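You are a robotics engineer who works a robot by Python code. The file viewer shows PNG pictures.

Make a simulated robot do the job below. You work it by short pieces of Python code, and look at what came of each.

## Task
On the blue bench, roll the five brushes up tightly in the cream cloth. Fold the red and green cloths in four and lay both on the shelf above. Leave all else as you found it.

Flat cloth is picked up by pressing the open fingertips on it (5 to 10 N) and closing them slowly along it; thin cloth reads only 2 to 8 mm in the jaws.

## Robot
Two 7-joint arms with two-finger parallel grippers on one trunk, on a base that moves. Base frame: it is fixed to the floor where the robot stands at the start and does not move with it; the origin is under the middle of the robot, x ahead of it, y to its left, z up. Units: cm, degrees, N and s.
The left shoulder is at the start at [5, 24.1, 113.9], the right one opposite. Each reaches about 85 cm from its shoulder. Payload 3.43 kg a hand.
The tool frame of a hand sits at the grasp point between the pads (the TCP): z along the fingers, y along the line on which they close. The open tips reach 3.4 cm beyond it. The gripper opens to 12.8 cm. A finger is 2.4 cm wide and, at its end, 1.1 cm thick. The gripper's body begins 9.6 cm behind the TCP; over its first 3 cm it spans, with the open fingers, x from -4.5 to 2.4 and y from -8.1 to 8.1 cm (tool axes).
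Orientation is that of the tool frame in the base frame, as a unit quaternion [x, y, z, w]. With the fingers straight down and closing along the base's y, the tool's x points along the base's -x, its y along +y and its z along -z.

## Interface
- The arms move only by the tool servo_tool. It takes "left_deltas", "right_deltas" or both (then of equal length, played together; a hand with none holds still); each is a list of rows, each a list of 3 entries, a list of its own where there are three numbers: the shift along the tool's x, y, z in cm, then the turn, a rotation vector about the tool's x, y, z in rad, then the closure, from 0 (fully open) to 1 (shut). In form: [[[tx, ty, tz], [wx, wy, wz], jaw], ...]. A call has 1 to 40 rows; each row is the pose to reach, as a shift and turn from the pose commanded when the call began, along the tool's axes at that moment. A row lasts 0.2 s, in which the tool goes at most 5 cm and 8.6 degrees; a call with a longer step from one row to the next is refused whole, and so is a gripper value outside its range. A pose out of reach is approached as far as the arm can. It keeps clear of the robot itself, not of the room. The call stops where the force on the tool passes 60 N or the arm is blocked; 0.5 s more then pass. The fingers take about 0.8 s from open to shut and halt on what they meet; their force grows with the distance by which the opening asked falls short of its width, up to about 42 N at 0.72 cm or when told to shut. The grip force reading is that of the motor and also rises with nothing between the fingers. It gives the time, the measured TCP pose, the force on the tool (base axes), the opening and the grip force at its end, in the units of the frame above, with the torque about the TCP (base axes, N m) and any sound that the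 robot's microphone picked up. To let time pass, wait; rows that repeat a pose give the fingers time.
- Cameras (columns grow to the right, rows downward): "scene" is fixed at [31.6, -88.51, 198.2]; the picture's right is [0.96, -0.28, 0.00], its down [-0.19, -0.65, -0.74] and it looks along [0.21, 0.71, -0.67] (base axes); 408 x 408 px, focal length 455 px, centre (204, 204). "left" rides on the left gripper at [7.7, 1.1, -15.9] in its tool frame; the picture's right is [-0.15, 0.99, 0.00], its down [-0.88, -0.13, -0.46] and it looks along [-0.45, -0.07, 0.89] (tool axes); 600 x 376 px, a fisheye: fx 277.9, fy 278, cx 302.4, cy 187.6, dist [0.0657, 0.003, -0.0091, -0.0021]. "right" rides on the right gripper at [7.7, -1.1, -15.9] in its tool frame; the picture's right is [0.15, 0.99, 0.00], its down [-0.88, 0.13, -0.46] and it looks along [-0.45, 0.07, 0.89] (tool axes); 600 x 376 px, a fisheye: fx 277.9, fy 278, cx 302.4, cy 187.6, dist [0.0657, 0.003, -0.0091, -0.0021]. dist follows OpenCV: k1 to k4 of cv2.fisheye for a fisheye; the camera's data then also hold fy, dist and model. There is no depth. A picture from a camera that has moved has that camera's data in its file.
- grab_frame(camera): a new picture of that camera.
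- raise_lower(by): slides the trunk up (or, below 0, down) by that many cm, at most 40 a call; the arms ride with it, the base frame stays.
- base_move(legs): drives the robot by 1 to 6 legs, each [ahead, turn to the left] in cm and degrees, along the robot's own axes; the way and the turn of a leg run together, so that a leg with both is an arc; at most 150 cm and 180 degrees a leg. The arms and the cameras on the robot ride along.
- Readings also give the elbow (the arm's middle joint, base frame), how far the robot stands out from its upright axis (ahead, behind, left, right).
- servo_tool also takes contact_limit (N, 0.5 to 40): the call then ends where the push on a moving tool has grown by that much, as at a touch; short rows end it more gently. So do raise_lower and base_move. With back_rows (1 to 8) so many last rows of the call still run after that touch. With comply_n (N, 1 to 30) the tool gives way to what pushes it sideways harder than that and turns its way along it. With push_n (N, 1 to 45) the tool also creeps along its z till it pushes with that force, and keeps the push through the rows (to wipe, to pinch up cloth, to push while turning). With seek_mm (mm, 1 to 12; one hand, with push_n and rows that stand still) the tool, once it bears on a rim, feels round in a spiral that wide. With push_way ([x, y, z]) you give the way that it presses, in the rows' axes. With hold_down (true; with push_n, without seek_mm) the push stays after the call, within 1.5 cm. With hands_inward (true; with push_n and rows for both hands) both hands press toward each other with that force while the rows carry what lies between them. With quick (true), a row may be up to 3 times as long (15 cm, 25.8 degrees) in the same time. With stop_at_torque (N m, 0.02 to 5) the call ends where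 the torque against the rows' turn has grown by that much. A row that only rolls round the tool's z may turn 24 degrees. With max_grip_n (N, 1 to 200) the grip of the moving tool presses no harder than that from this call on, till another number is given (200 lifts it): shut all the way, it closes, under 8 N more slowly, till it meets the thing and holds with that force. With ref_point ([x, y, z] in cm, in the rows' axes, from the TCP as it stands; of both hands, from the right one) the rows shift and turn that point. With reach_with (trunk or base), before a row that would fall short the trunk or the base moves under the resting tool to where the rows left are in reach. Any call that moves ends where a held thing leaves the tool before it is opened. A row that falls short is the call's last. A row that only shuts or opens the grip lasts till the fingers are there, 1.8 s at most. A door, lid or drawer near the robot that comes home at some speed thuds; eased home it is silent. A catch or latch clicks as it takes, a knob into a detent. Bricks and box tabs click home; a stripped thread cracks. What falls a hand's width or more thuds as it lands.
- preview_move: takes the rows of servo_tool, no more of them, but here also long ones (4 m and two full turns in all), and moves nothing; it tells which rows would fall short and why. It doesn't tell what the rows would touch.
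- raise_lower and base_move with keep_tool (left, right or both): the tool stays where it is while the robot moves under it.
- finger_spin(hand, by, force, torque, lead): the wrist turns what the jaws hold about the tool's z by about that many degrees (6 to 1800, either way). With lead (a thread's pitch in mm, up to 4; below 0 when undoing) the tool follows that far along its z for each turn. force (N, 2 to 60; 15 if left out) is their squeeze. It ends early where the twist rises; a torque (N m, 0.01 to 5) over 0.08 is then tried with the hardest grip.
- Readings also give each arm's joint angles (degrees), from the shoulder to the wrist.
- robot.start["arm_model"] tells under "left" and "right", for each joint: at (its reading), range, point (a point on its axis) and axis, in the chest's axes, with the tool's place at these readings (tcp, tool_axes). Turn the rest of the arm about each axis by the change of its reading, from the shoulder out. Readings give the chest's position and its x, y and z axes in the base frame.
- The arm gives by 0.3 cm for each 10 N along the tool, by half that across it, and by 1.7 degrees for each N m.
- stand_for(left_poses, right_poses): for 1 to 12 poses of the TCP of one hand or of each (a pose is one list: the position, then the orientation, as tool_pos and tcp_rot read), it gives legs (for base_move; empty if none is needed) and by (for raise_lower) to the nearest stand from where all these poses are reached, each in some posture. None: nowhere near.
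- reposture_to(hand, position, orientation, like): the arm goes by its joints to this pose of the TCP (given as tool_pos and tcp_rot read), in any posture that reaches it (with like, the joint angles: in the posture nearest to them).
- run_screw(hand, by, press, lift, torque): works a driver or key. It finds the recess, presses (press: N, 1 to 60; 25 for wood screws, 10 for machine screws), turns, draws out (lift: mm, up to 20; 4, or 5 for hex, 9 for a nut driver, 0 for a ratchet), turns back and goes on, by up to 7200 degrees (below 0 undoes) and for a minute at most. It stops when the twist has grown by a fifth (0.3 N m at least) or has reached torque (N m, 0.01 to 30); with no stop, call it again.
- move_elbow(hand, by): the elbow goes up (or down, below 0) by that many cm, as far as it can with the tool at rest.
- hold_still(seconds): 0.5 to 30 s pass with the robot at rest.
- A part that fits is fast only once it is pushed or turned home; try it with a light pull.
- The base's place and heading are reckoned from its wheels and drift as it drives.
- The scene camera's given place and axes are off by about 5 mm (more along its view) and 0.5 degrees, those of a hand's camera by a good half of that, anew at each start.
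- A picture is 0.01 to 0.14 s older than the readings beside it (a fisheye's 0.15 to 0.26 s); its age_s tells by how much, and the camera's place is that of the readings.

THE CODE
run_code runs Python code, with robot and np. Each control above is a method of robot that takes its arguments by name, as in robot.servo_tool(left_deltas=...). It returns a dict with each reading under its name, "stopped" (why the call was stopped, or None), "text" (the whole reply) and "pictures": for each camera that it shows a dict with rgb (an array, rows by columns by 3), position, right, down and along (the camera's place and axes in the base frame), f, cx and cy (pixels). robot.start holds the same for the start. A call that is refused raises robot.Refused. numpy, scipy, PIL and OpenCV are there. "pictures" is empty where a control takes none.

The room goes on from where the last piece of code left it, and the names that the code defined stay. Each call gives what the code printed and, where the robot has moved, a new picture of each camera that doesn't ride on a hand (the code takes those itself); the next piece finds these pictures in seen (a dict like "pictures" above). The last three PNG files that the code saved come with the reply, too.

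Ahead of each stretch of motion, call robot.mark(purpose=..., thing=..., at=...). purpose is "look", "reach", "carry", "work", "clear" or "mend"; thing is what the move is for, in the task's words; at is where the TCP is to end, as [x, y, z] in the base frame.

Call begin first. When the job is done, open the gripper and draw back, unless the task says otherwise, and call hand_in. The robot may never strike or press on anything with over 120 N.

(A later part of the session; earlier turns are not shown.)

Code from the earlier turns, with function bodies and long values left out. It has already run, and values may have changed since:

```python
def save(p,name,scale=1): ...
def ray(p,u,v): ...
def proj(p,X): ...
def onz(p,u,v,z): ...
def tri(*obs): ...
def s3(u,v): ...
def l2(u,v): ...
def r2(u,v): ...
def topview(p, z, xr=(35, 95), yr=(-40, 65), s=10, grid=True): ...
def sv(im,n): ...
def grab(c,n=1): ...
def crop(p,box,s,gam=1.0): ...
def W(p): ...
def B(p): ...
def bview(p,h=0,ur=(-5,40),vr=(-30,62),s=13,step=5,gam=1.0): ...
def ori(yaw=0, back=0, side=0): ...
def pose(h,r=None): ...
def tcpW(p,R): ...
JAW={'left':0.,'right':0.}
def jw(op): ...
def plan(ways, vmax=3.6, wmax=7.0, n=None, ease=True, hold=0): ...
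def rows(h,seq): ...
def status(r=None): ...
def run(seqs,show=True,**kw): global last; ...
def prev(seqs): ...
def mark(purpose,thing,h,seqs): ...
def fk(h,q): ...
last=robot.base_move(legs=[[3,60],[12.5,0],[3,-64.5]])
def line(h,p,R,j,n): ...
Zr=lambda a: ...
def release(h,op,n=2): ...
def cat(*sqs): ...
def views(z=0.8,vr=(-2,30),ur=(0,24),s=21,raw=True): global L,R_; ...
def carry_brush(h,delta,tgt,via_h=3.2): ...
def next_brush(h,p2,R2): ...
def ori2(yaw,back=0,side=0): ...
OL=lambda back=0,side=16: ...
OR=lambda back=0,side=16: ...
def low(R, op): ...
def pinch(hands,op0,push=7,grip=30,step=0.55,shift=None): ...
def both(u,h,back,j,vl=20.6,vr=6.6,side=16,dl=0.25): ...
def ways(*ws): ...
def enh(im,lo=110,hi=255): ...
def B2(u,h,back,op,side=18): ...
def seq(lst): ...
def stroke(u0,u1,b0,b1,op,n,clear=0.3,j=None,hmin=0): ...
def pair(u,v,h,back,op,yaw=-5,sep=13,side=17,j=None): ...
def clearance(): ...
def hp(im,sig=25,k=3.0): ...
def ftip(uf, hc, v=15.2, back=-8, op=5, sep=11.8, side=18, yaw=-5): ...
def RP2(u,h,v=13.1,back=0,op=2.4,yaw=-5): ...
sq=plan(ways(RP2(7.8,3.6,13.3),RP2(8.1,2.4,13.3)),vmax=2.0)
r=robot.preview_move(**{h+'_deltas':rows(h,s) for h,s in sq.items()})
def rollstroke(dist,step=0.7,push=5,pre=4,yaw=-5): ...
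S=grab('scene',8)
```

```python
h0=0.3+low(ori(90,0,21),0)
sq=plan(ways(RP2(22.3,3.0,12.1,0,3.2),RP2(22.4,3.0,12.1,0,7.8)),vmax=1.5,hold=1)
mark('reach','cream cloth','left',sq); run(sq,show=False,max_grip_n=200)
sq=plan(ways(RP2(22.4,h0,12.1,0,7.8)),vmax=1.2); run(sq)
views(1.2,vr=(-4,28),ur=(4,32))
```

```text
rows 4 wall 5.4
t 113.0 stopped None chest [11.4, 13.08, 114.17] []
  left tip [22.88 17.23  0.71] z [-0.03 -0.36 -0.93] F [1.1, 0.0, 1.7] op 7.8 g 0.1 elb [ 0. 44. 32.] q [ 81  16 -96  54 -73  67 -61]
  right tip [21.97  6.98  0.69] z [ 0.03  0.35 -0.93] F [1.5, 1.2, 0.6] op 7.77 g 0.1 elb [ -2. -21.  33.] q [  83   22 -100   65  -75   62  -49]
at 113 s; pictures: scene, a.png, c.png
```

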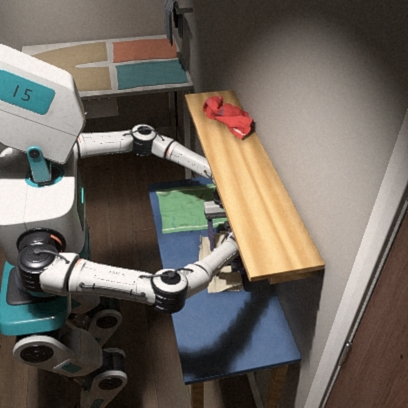

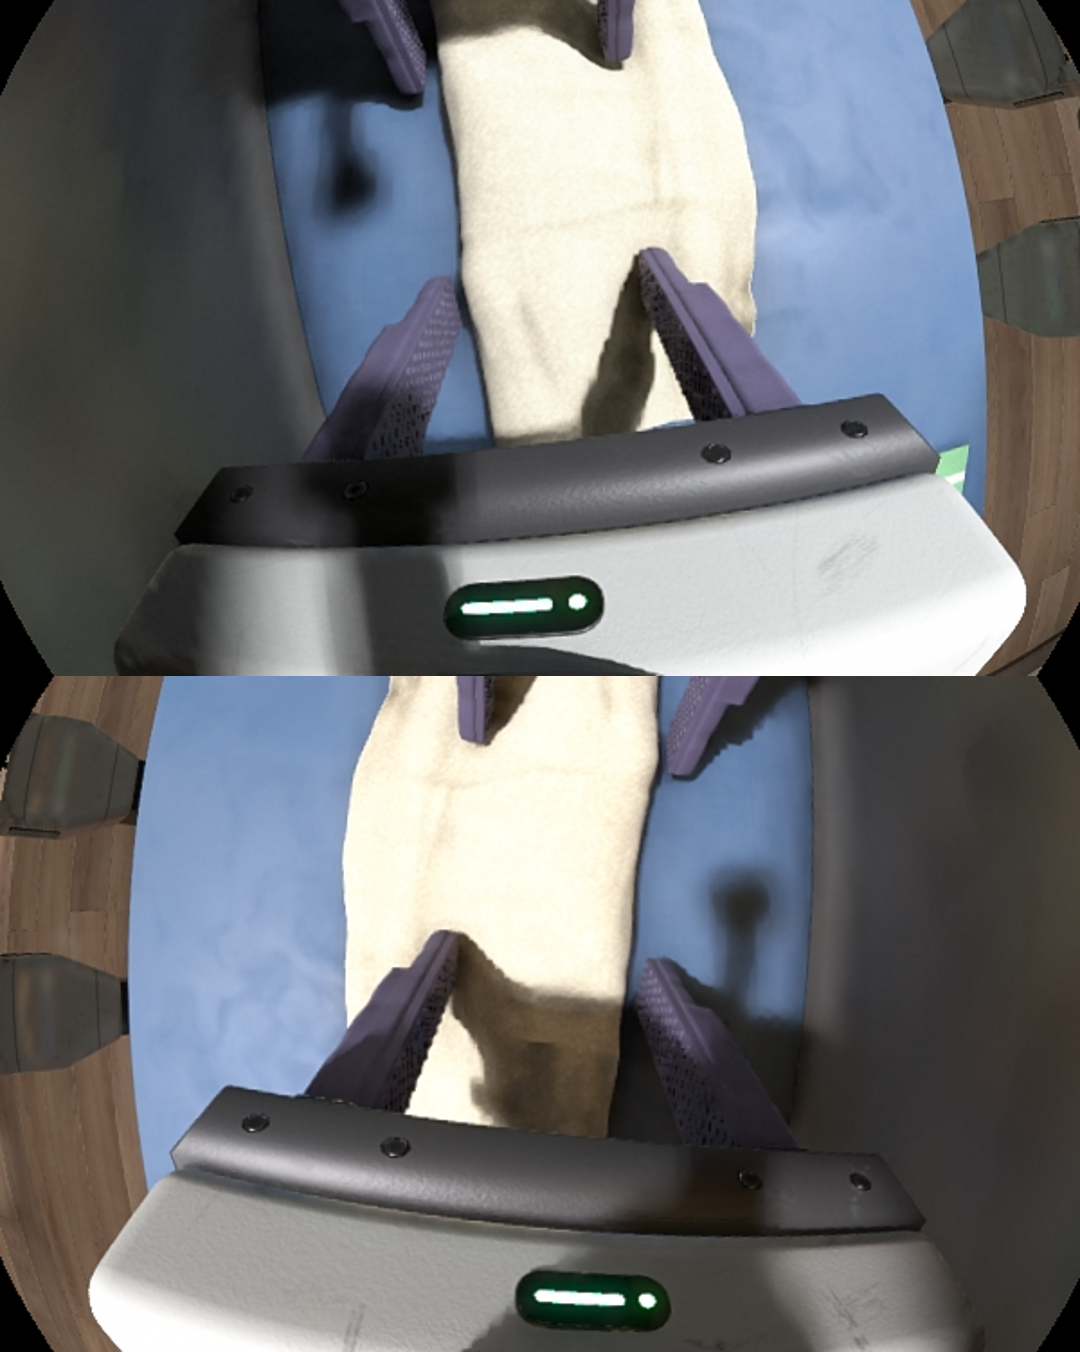

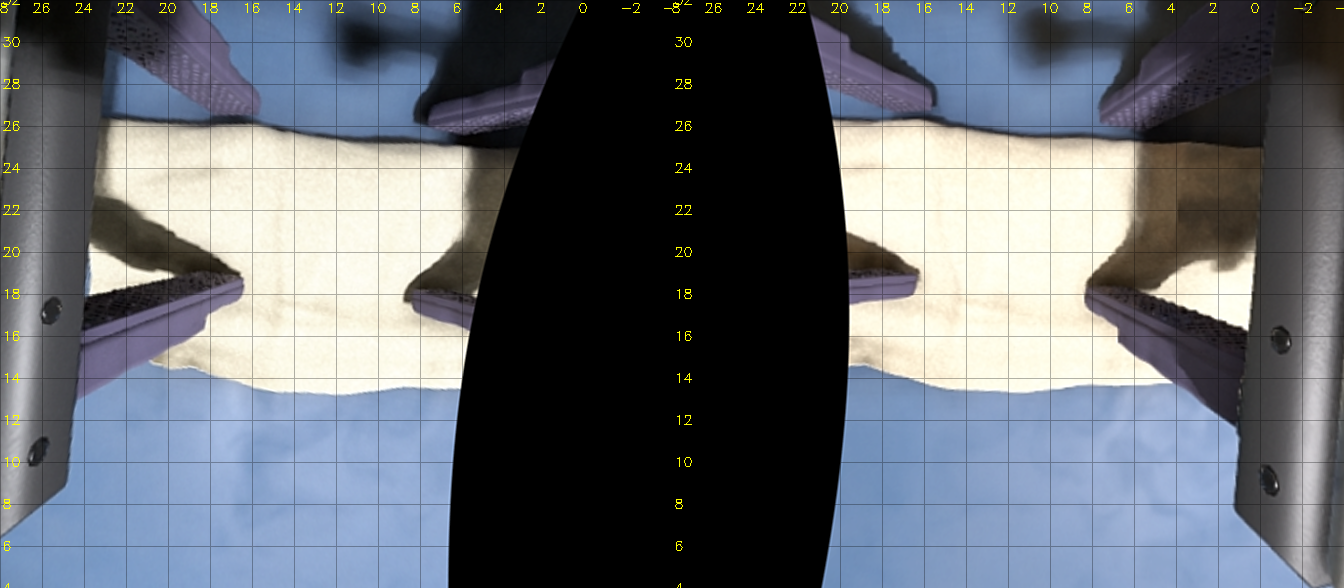

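```python
def still(ops,hands=('left','right')):
    return {h:[(*pose(h),jw(o)) for o in ops] for h in hands}
robot.mark(purpose='work',thing='cream cloth',at=list(tcpW(*pose('left')).round(1)))
run(still([7,6.2,5.5,4.8,4.2,3.6,3.1,2.6,2.6]),max_grip_n=200)
views(1.5,vr=(-4,28),ur=(4,32))
S=grab('scene',8); sv(bview(S,0.8,vr=(-6,12),ur=(6,28),s=40,step=2,gam=0.6),'b.png')
```

```text
rows 9 wall 25.6
t 115.2 stopped stopped in row 4 (left hand): the held thing left the tool; the commanded pose is now the measured one chest [11.35, 13.1, 114.18] []
  left tip [22.88 17.21  0.96] z [-0.03 -0.36 -0.93] F [-0.3, -0.9, 2.4] op 4.93 g 8.7 elb [ 0. 44. 32.] q [ 82  16 -97  55 -73  66 -61]
  right tip [21.98  7.    0.87] z [ 0.03  0.35 -0.93] F [2.1, 1.8, 1.1] op 4.87 g 10.2 elb [ -2. -21.  33.] q [ 83  22 -99  65 -75  62 -49]
at 116 s; pictures: scene, a.png, c.png, b.png
```

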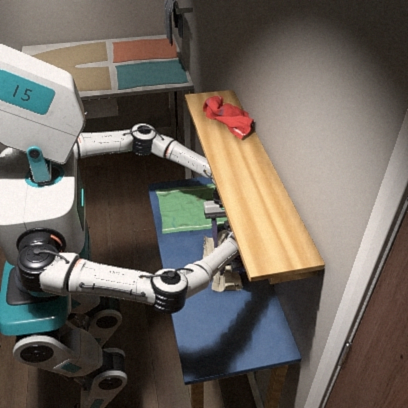

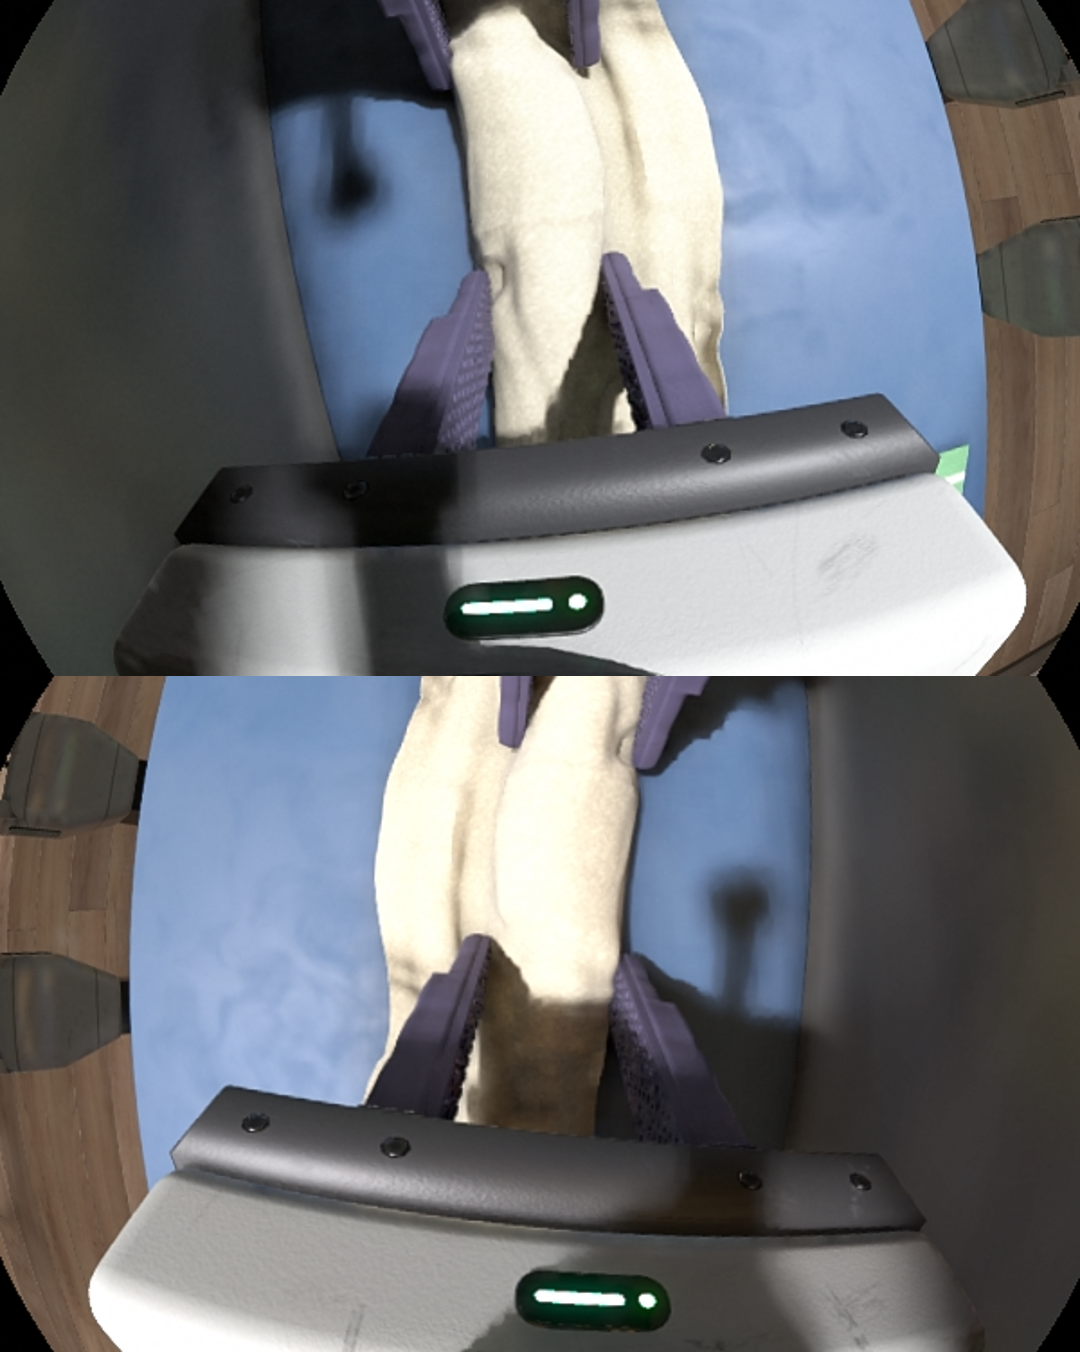

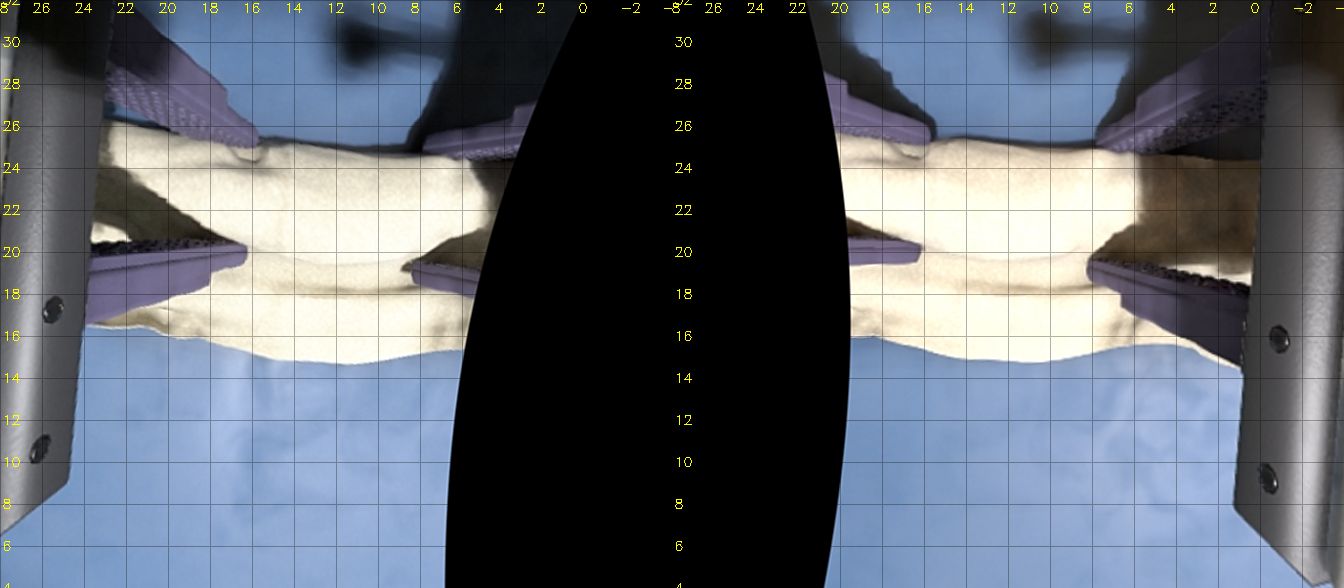

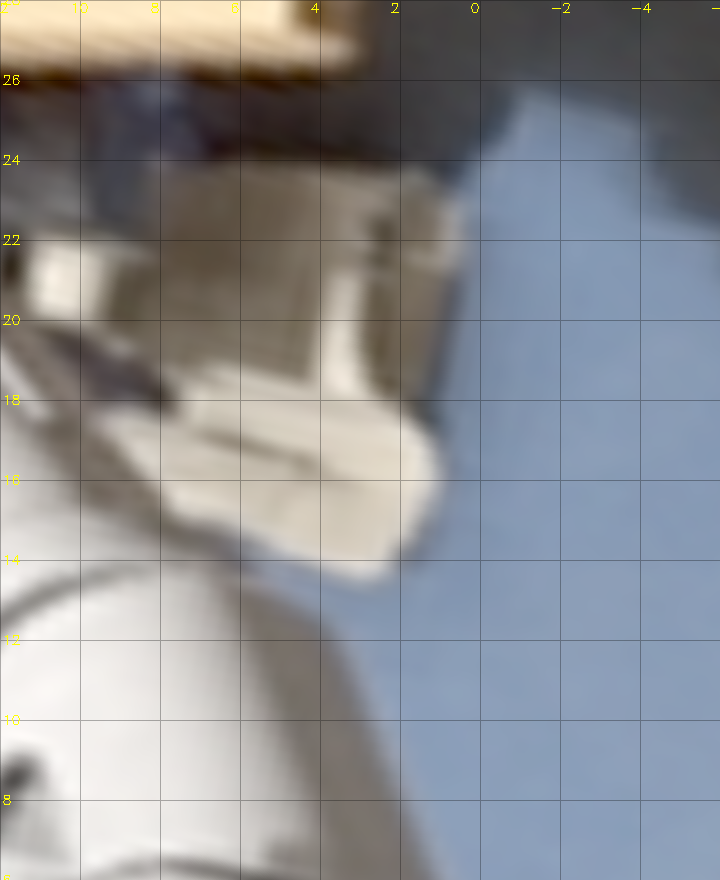

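```python
JAW['left']=JAW['right']=jw(4.8)
hl=0.16+low(ori(90,0,21),0)
sq=seq([RP2(22.4,hl,12.1,0,o) for o in (4.8,4.8,4.3,3.8,3.3,2.8,2.4)])
for k in range(3):
    r=run(sq)
    if not r['stopped']: break
    o=max(last['left_opening'],last['right_opening'])
    sq=seq([RP2(22.4,hl,12.1,0,x) for x in list(np.arange(o-0.5,2.5,-0.5))+[2.4]])
views(1.5,vr=(-4,28),ur=(4,32))
S=grab('scene',8); sv(bview(S,0.8,vr=(-6,12),ur=(6,28),s=40,step=2,gam=0.6),'b.png')
```

```text
rows 7 wall 37.7
t 119.2 stopped None chest [11.32, 13.1, 114.17] []
  left tip [22.89 17.17  0.88] z [-0.03 -0.37 -0.93] F [0.0, -1.8, 6.0] op 4.55 g 39.9 elb [-0. 44. 32.] q [ 81  16 -96  55 -73  66 -61]
  right tip [21.91  6.97  0.81] z [ 0.03  0.36 -0.93] F [0.6, 3.3, 3.2] op 4.72 g 38.0 elb [ -2. -21.  33.] q [ 83  23 -99  65 -74  62 -49]
at 120 s; pictures: scene, a.png, c.png, b.png
```

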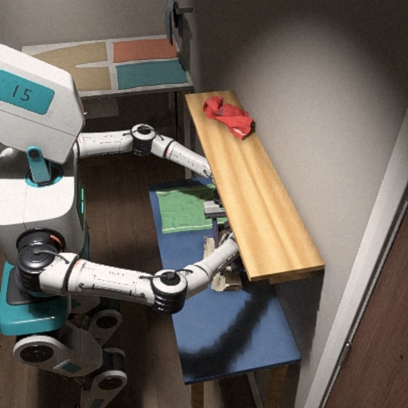

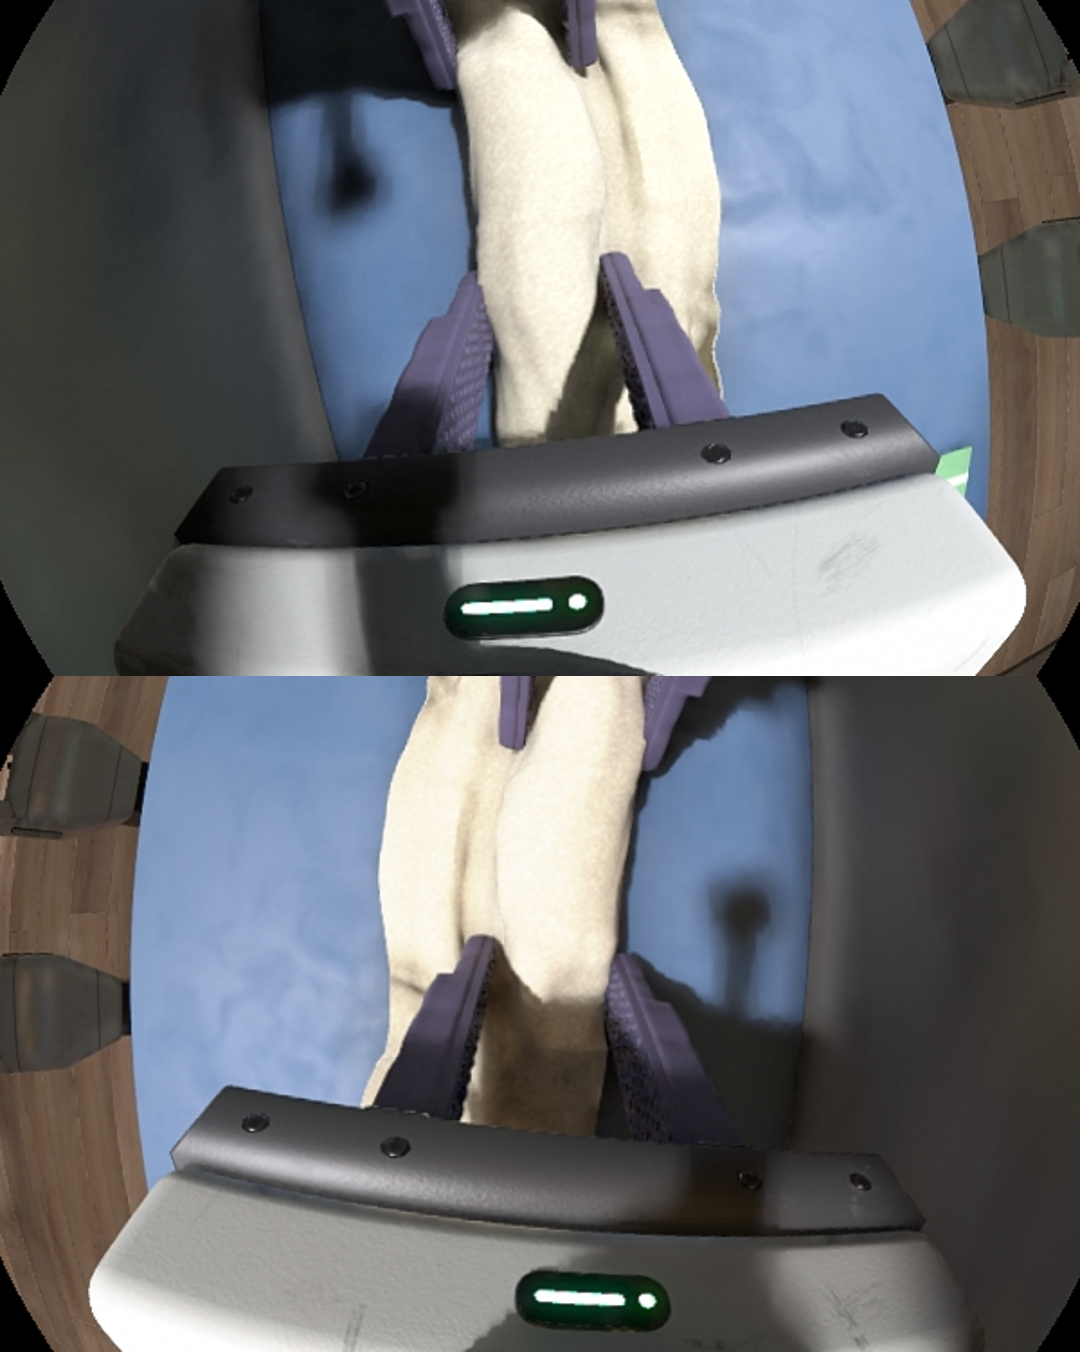

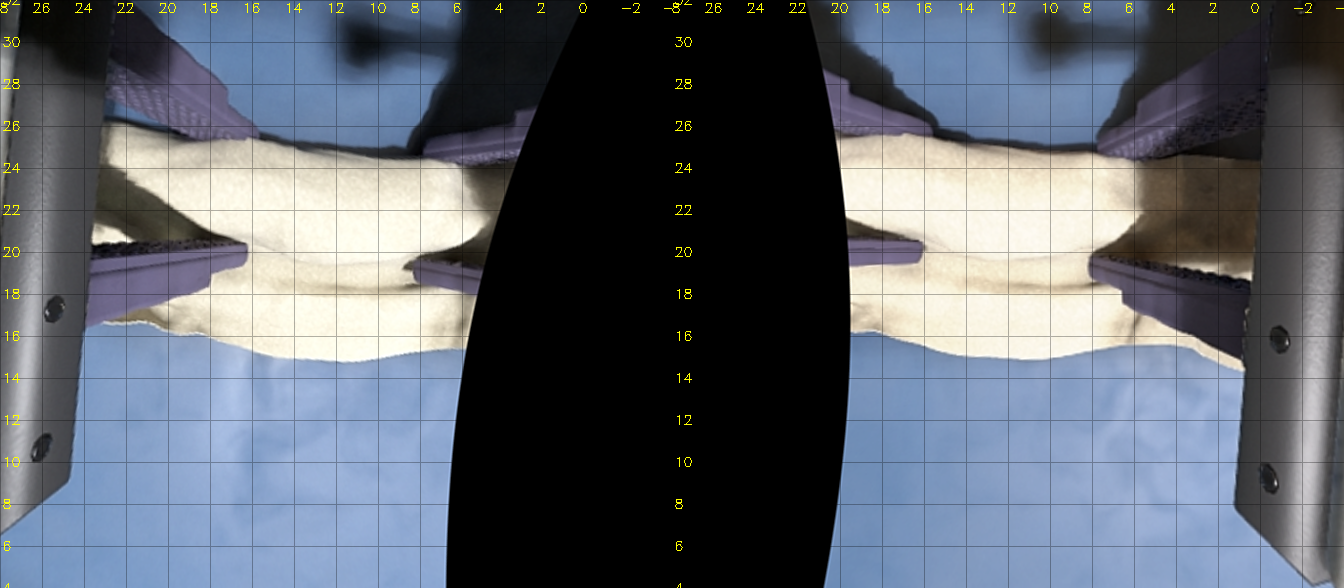

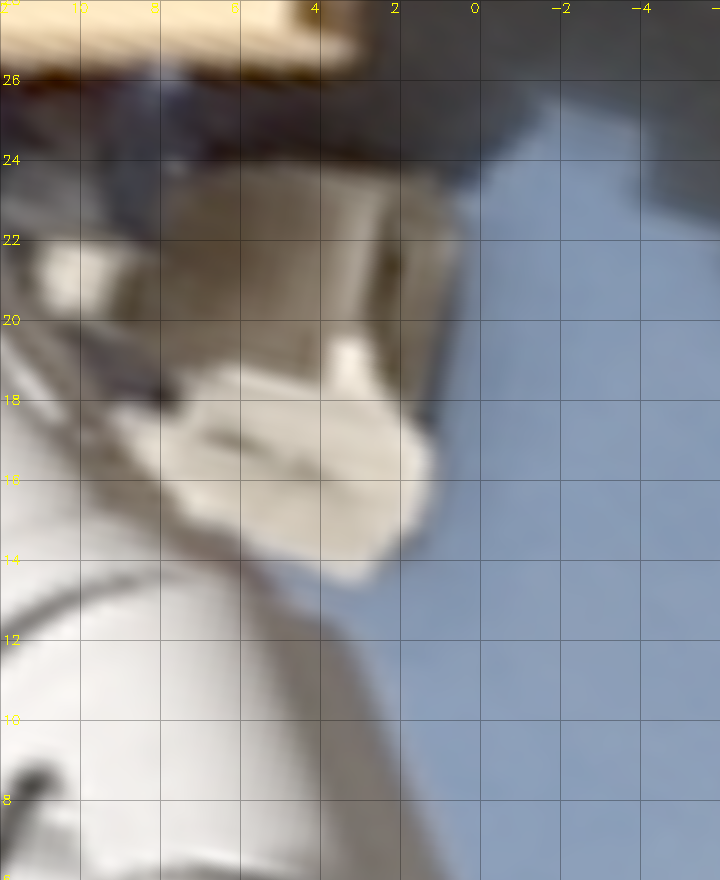

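```python
def RE(u,h,v=12.1,back=0,op=2.4,yaw=-5,j=None): return pair(u,v,h,back,op,yaw,16.4,11,j)
robot.mark(purpose='reach',thing='cream cloth',at=list(tcpW(*RE(22.5,0.4)['left'][:2]).round(1)))
run(still([7.4]),show=False)
hl=0.12+low(ori(90,0,11),0)
sq=plan(ways(RP2(22.4,1.6,12.1,0,7.4),RE(22.5,1.4,op=7.4),RE(22.5,hl+0.1,op=7.4)),vmax=1.5)
prev(sq); run(sq); clearance()
views(1.5,vr=(-4,28),ur=(4,32))
```

```text
every row is in reach
rows 5 wall 6.1
t 122.8 stopped None chest [11.35, 13.08, 114.18] []
  left tip [23.14 20.38  0.36] z [-0.02 -0.18 -0.98] F [1.0, -0.5, 4.7] op 7.38 g 0.1 elb [ 0. 43. 34.] q [  84   14 -101   54  -78   71  -56]
  right tip [21.83  3.88  0.35] z [ 0.02  0.19 -0.98] F [0.9, 0.5, 1.2] op 7.42 g 0.1 elb [ -1. -20.  35.] q [  86   20 -104   64  -79   67  -44]
left fit [0.05 1.  ] elbow [ 0. 43. 34.] wrist [24. 25. 27.] axis to shelf 8.0
right fit [0.03 1.  ] elbow [ -1. -20.  35.] wrist [21. -1. 27.] axis to shelf 8.4
at 123 s; pictures: scene, a.png, c.png
```

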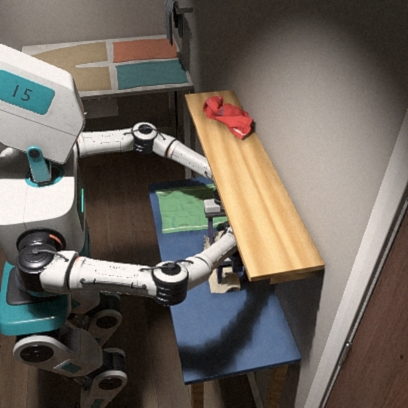

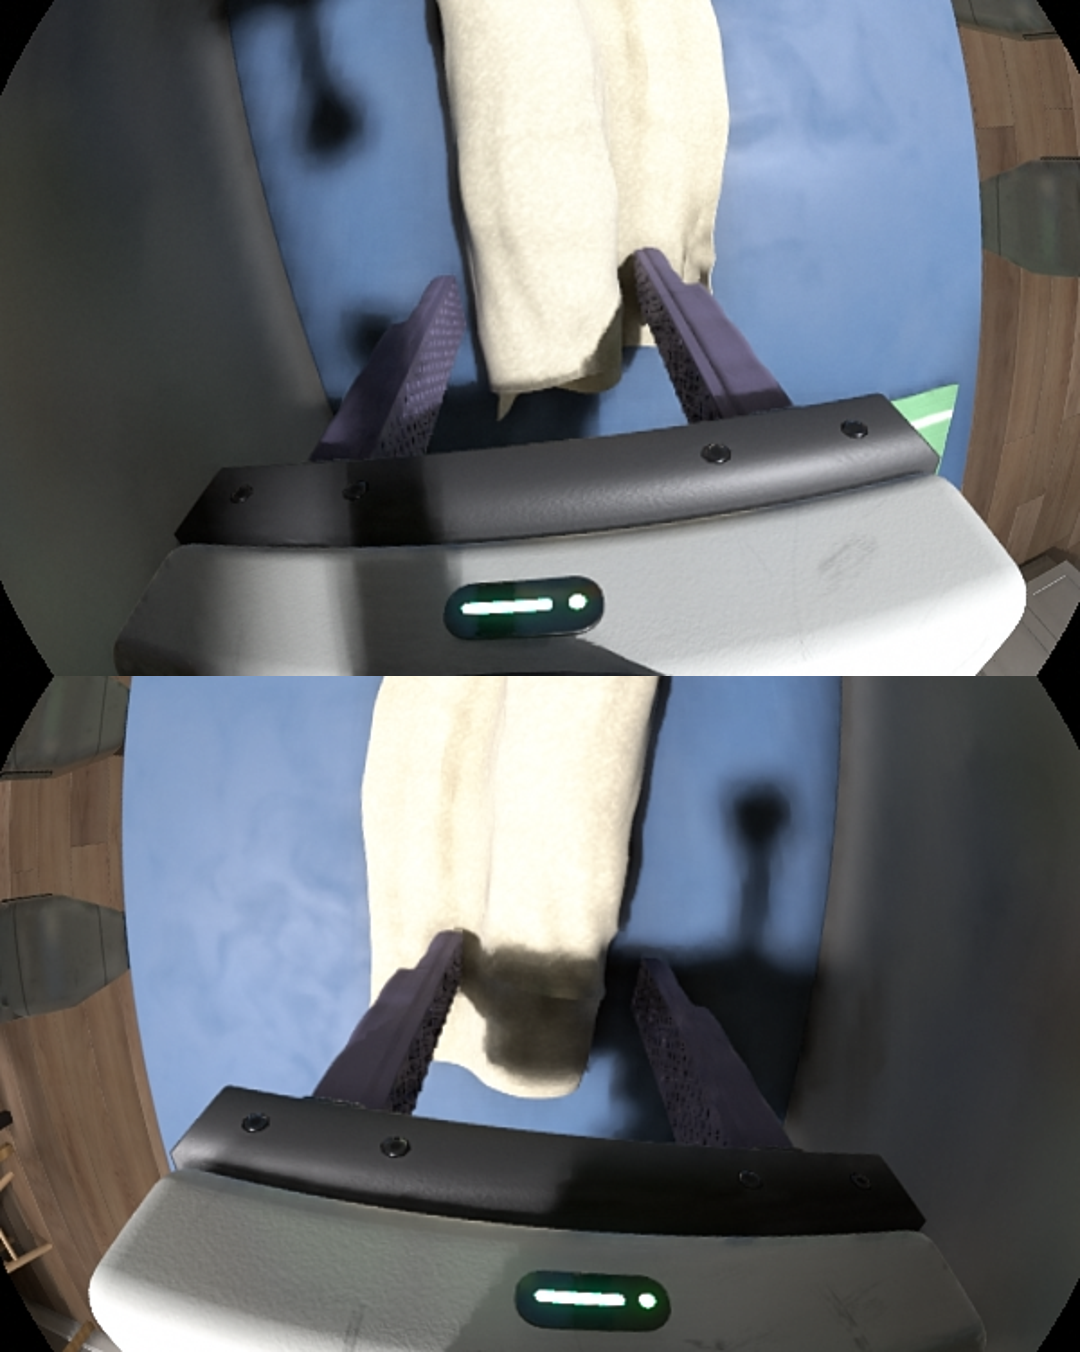

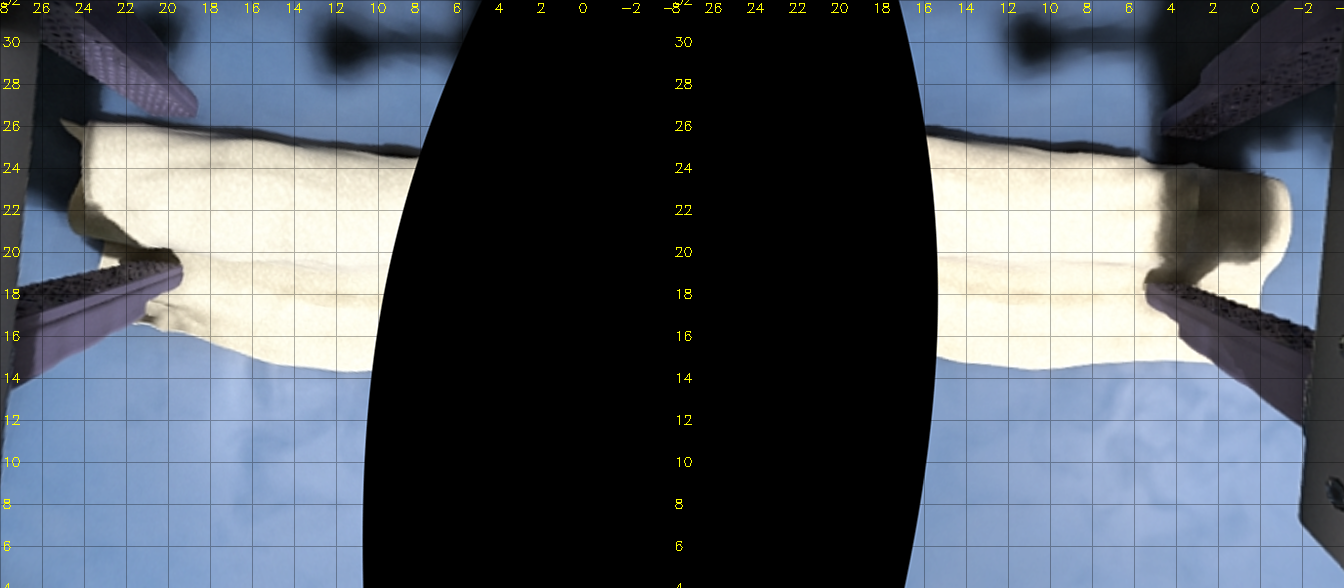

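```python
robot.mark(purpose='work',thing='cream cloth',at=list(tcpW(*RE(20.6,0.4)['left'][:2]).round(1)))
def squeeze(o0,o1,rear,hc,v=12.1):
    return seq([RE(rear+o/2,hc,v,op=o) for o in list(np.arange(o0,o1+0.2,-0.55))+[o1,o1]])
o=6.6
for k in range(4):
    r=run(squeeze(o,2.2,19.4,hl+0.08))
    if not r['stopped']: break
    o=max(last['left_opening'],last['right_opening'])-0.4
views(1.5,vr=(-4,28),ur=(4,32))
```

```text
rows 10 wall 23.5
t 125.1 stopped stopped in row 10 (right hand): the held thing left the tool; the commanded pose is now the measured one chest [11.36, 13.08, 114.17] []
  left tip [21.26 20.28  0.38] z [-0.02 -0.19 -0.98] F [3.7, 0.3, 2.2] op 2.1 g 2.3 elb [ 0. 45. 34.] q [  85   18 -102   62  -79   69  -51]
  right tip [19.76  3.89  0.38] z [ 0.02  0.19 -0.98] F [0.9, -0.4, 0.3] op 2.06 g 3.3 elb [ -2. -21.  35.] q [  87   23 -104   71  -80   66  -40]
rows 2 wall 5.5
t 125.6 stopped None chest [11.39, 13.09, 114.17] []
  left tip [21.25 20.3   0.4 ] z [-0.02 -0.19 -0.98] F [3.2, -0.5, 0.0] op 2.1 g 2.0 elb [ 0. 45. 34.] q [  85   18 -102   62  -79   69  -52]
  right tip [19.76  3.9   0.4 ] z [ 0.02  0.19 -0.98] F [0.8, -0.3, -0.1] op 2.06 g 2.9 elb [ -2. -21.  35.] q [  87   23 -104   71  -80   66  -40]
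at 126 s; pictures: scene, a.png, c.png
```

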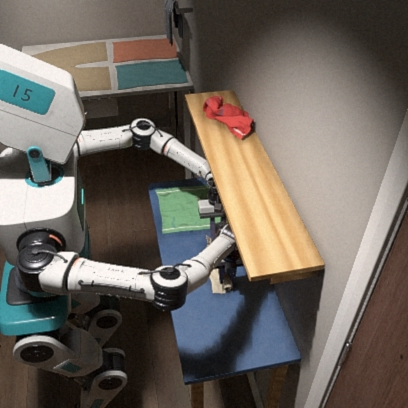

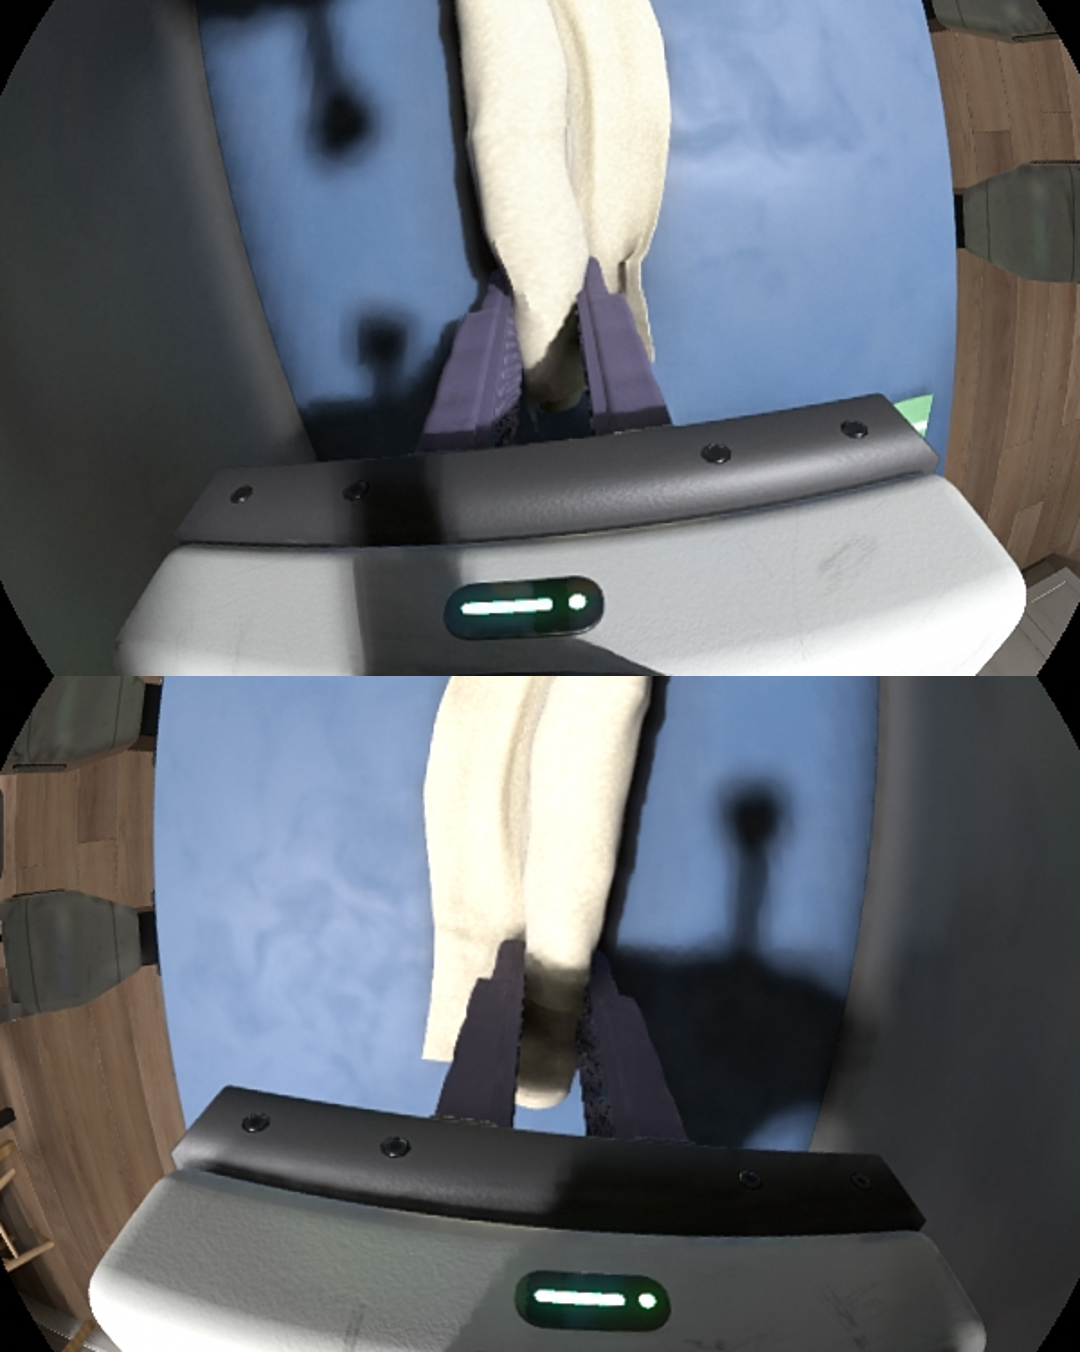

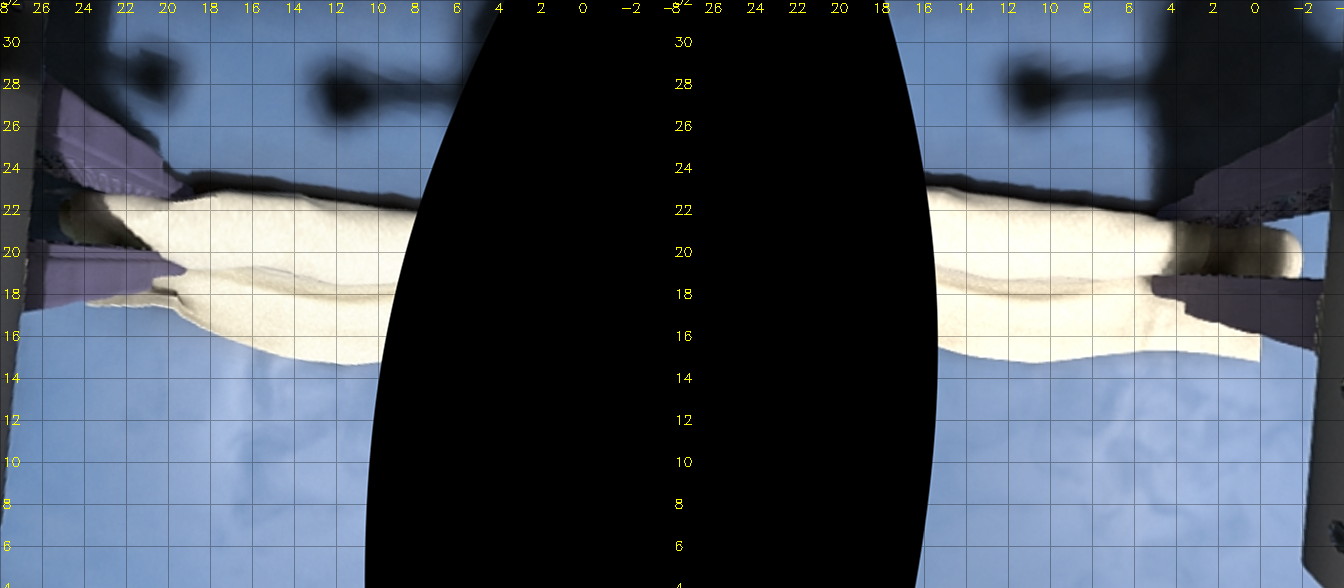

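```python
robot.mark(purpose='work',thing='cream cloth',at=list(tcpW(*RE(17,6,8)['left'][:2]).round(1)))
run(still([1.5]),max_grip_n=11)
J=jw(1.5)
sq=plan(ways(RE(20.2,1.6,12.1,8,j=J),RE(19,4.0,10.5,24,j=J,yaw=-4),RE(17.5,6.2,7.5,38,j=J,yaw=-2)),vmax=1.6,wmax=4.5)
prev(sq); run(sq)
views(4,vr=(-8,24),ur=(4,32))
S=grab('scene',6); sv(crop(S,(170,230,260,320),11,0.7),'b.png')
```

```text
rows 1 wall 8.7
t 126.4 stopped None chest [11.39, 13.09, 114.17] []
  left tip [21.26 20.29  0.42] z [-0.02 -0.19 -0.98] F [3.0, -0.7, -0.3] op 1.96 g 6.9 elb [ 0. 45. 34.] q [  85   18 -102   62  -79   69  -52]
  right tip [19.74  3.91  0.43] z [ 0.02  0.19 -0.98] F [0.4, -0.1, -0.1] op 1.96 g 8.6 elb [ -2. -21.  35.] q [  87   23 -104   71  -80   66  -40]
every row is in reach
rows 11 wall 24.9
t 128.1 stopped stopped in row 6 (left hand): the held thing left the tool; the commanded pose is now the measured one chest [11.41, 13.08, 114.17] []
  left tip [20.07 19.32  3.31] z [ 0.31 -0.21 -0.93] F [0.1, 0.3, -2.3] op 1.44 g 1.8 elb [-2. 51. 37.] q [  91   28 -108   94 -104   55  -24]
  right tip [18.82  3.04  3.29] z [ 0.33  0.16 -0.93] F [-1.0, 0.9, -1.8] op 1.85 g 11.3 elb [ -4. -26.  38.] q [  94   33 -110  100 -107   55  -15]
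at 128 s; pictures: scene, a.png, c.png, b.png
```

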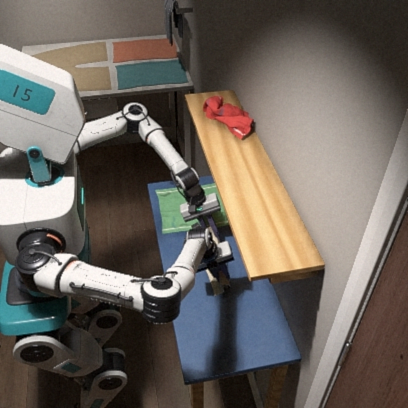

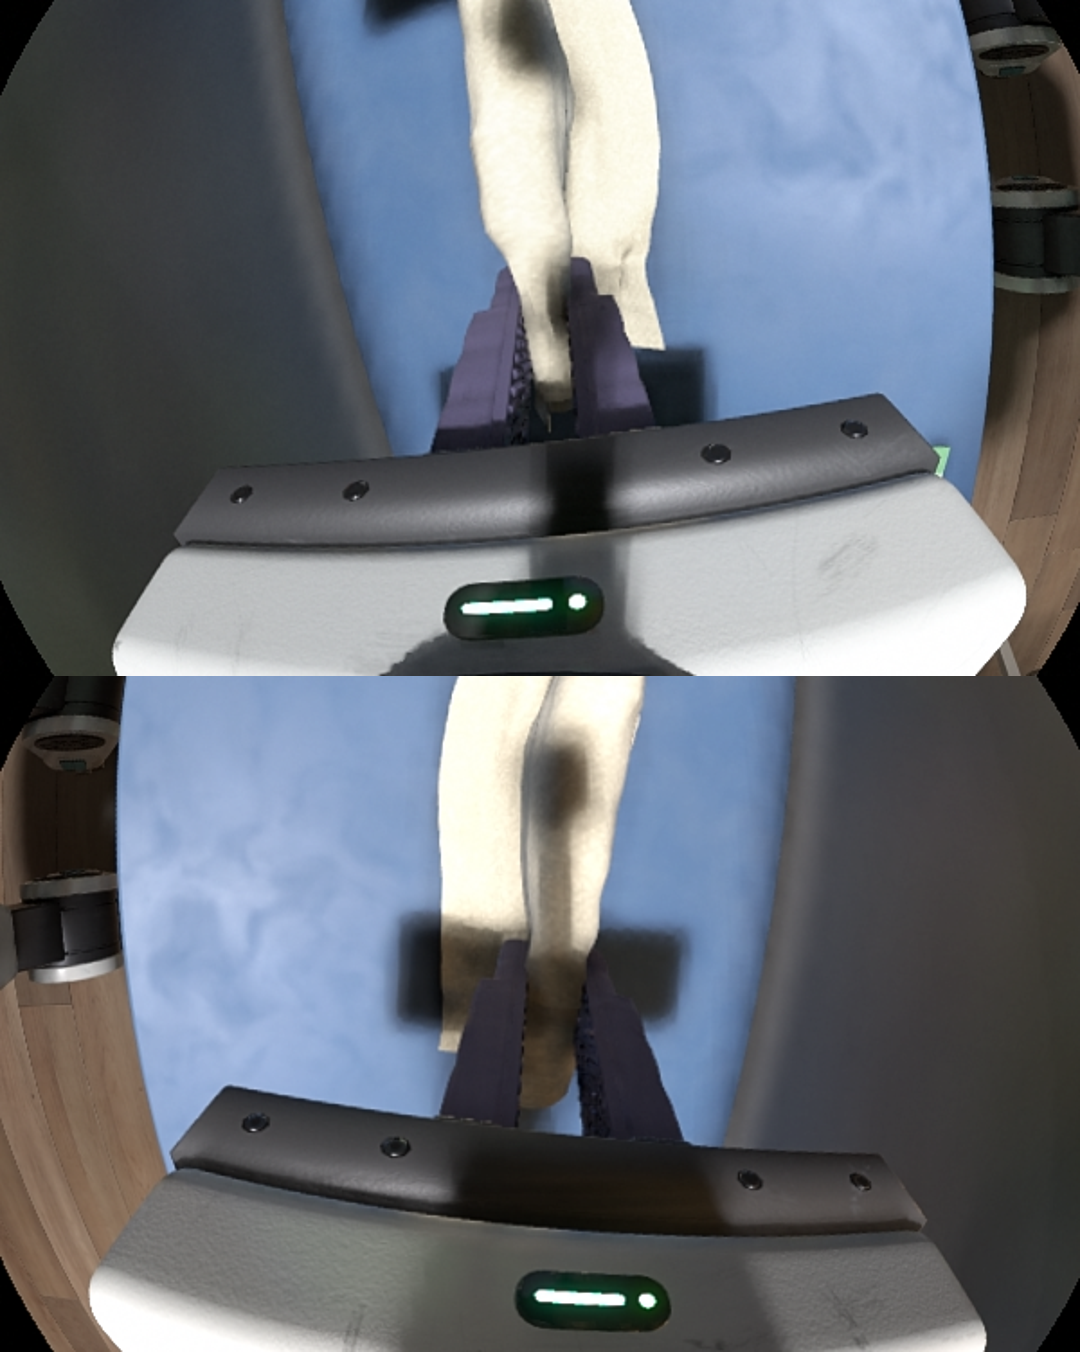

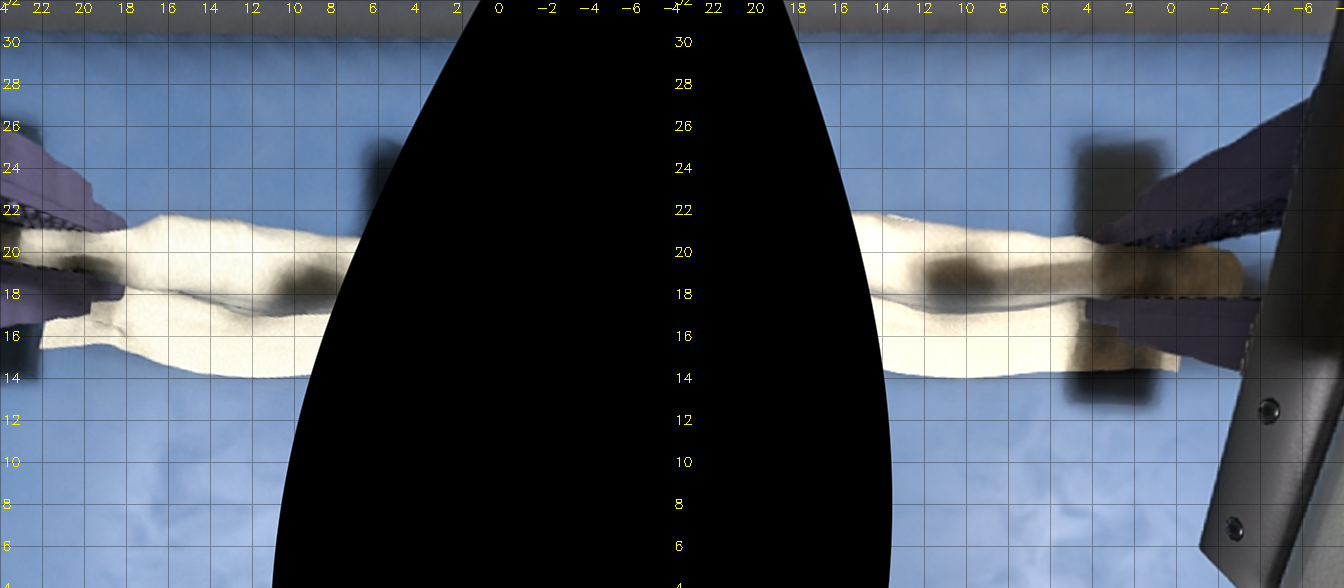

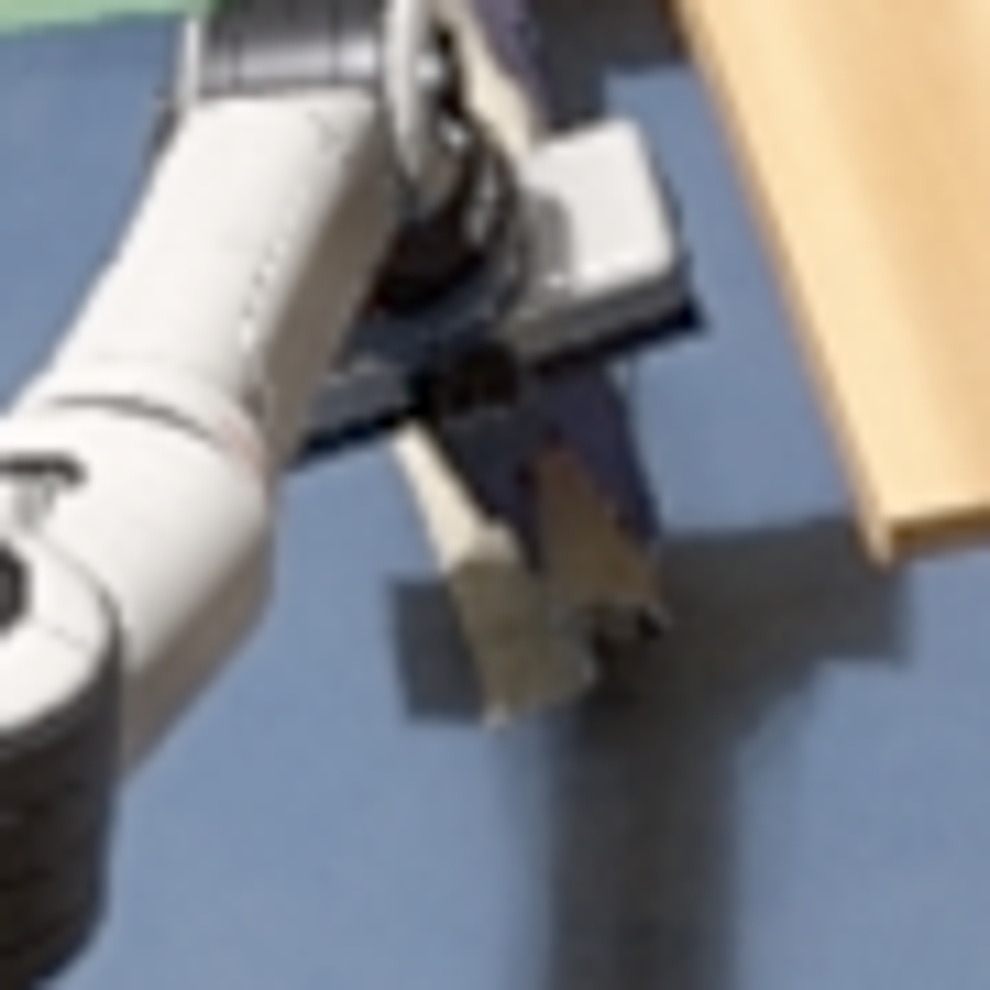

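```python
J=jw(0.9); JAW['left']=JAW['right']=J
run(still([0.9]),max_grip_n=9)
sq=plan(ways(RE(17.5,5.5,9,38,j=J,yaw=-3),RE(14.5,7.0,6.5,64,j=J,yaw=-1)),vmax=1.8,wmax=5)
prev(sq); run(sq)
views(4,vr=(-8,24),ur=(0,28))
S=grab('scene',6); sv(crop(S,(160,230,250,320),11,0.7),'b.png')
```

```text
rows 1 wall 12.0
t 129.0 stopped None chest [11.4, 13.09, 114.17] []
  left tip [20.1  19.32  3.32] z [ 0.31 -0.21 -0.93] F [0.5, 0.3, -2.1] op 1.15 g 9.9 elb [-2. 51. 37.] q [  91   28 -108   94 -104   55  -24]
  right tip [18.82  3.01  3.28] z [ 0.33  0.16 -0.93] F [-1.4, 0.9, -2.1] op 1.89 g 11.7 elb [ -4. -26.  38.] q [  93   33 -110  100 -107   55  -15]
right hand would fall short: row 8, 9, 10, 11, 12 (row 8: joint 5 at its end (1 is at the shoulder); short by 0.4 cm and 3.0 degrees; another posture of the arm reaches the last pose; with reach_with the robot looks for a place from which the rows are in reach)
rows 12 wall 27.8
t 131.2 stopped None chest [11.4, 13.08, 114.21] []
  left tip [16.3  15.98  6.39] z [ 0.76 -0.22 -0.61] F [2.0, 0.9, 0.1] op 1.15 g 9.9 elb [-2. 50. 33.] q [  84   27 -113  121 -164   73   20]
  right tip [15.98 -0.38  6.34] z [ 0.74  0.16 -0.65] F [-1.6, 0.3, -2.2] op 1.85 g 11.6 elb [-10. -33.  32.] q [  77   50 -105  128 -164   65    7]
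at 131 s; pictures: scene, a.png, c.png, b.png
```

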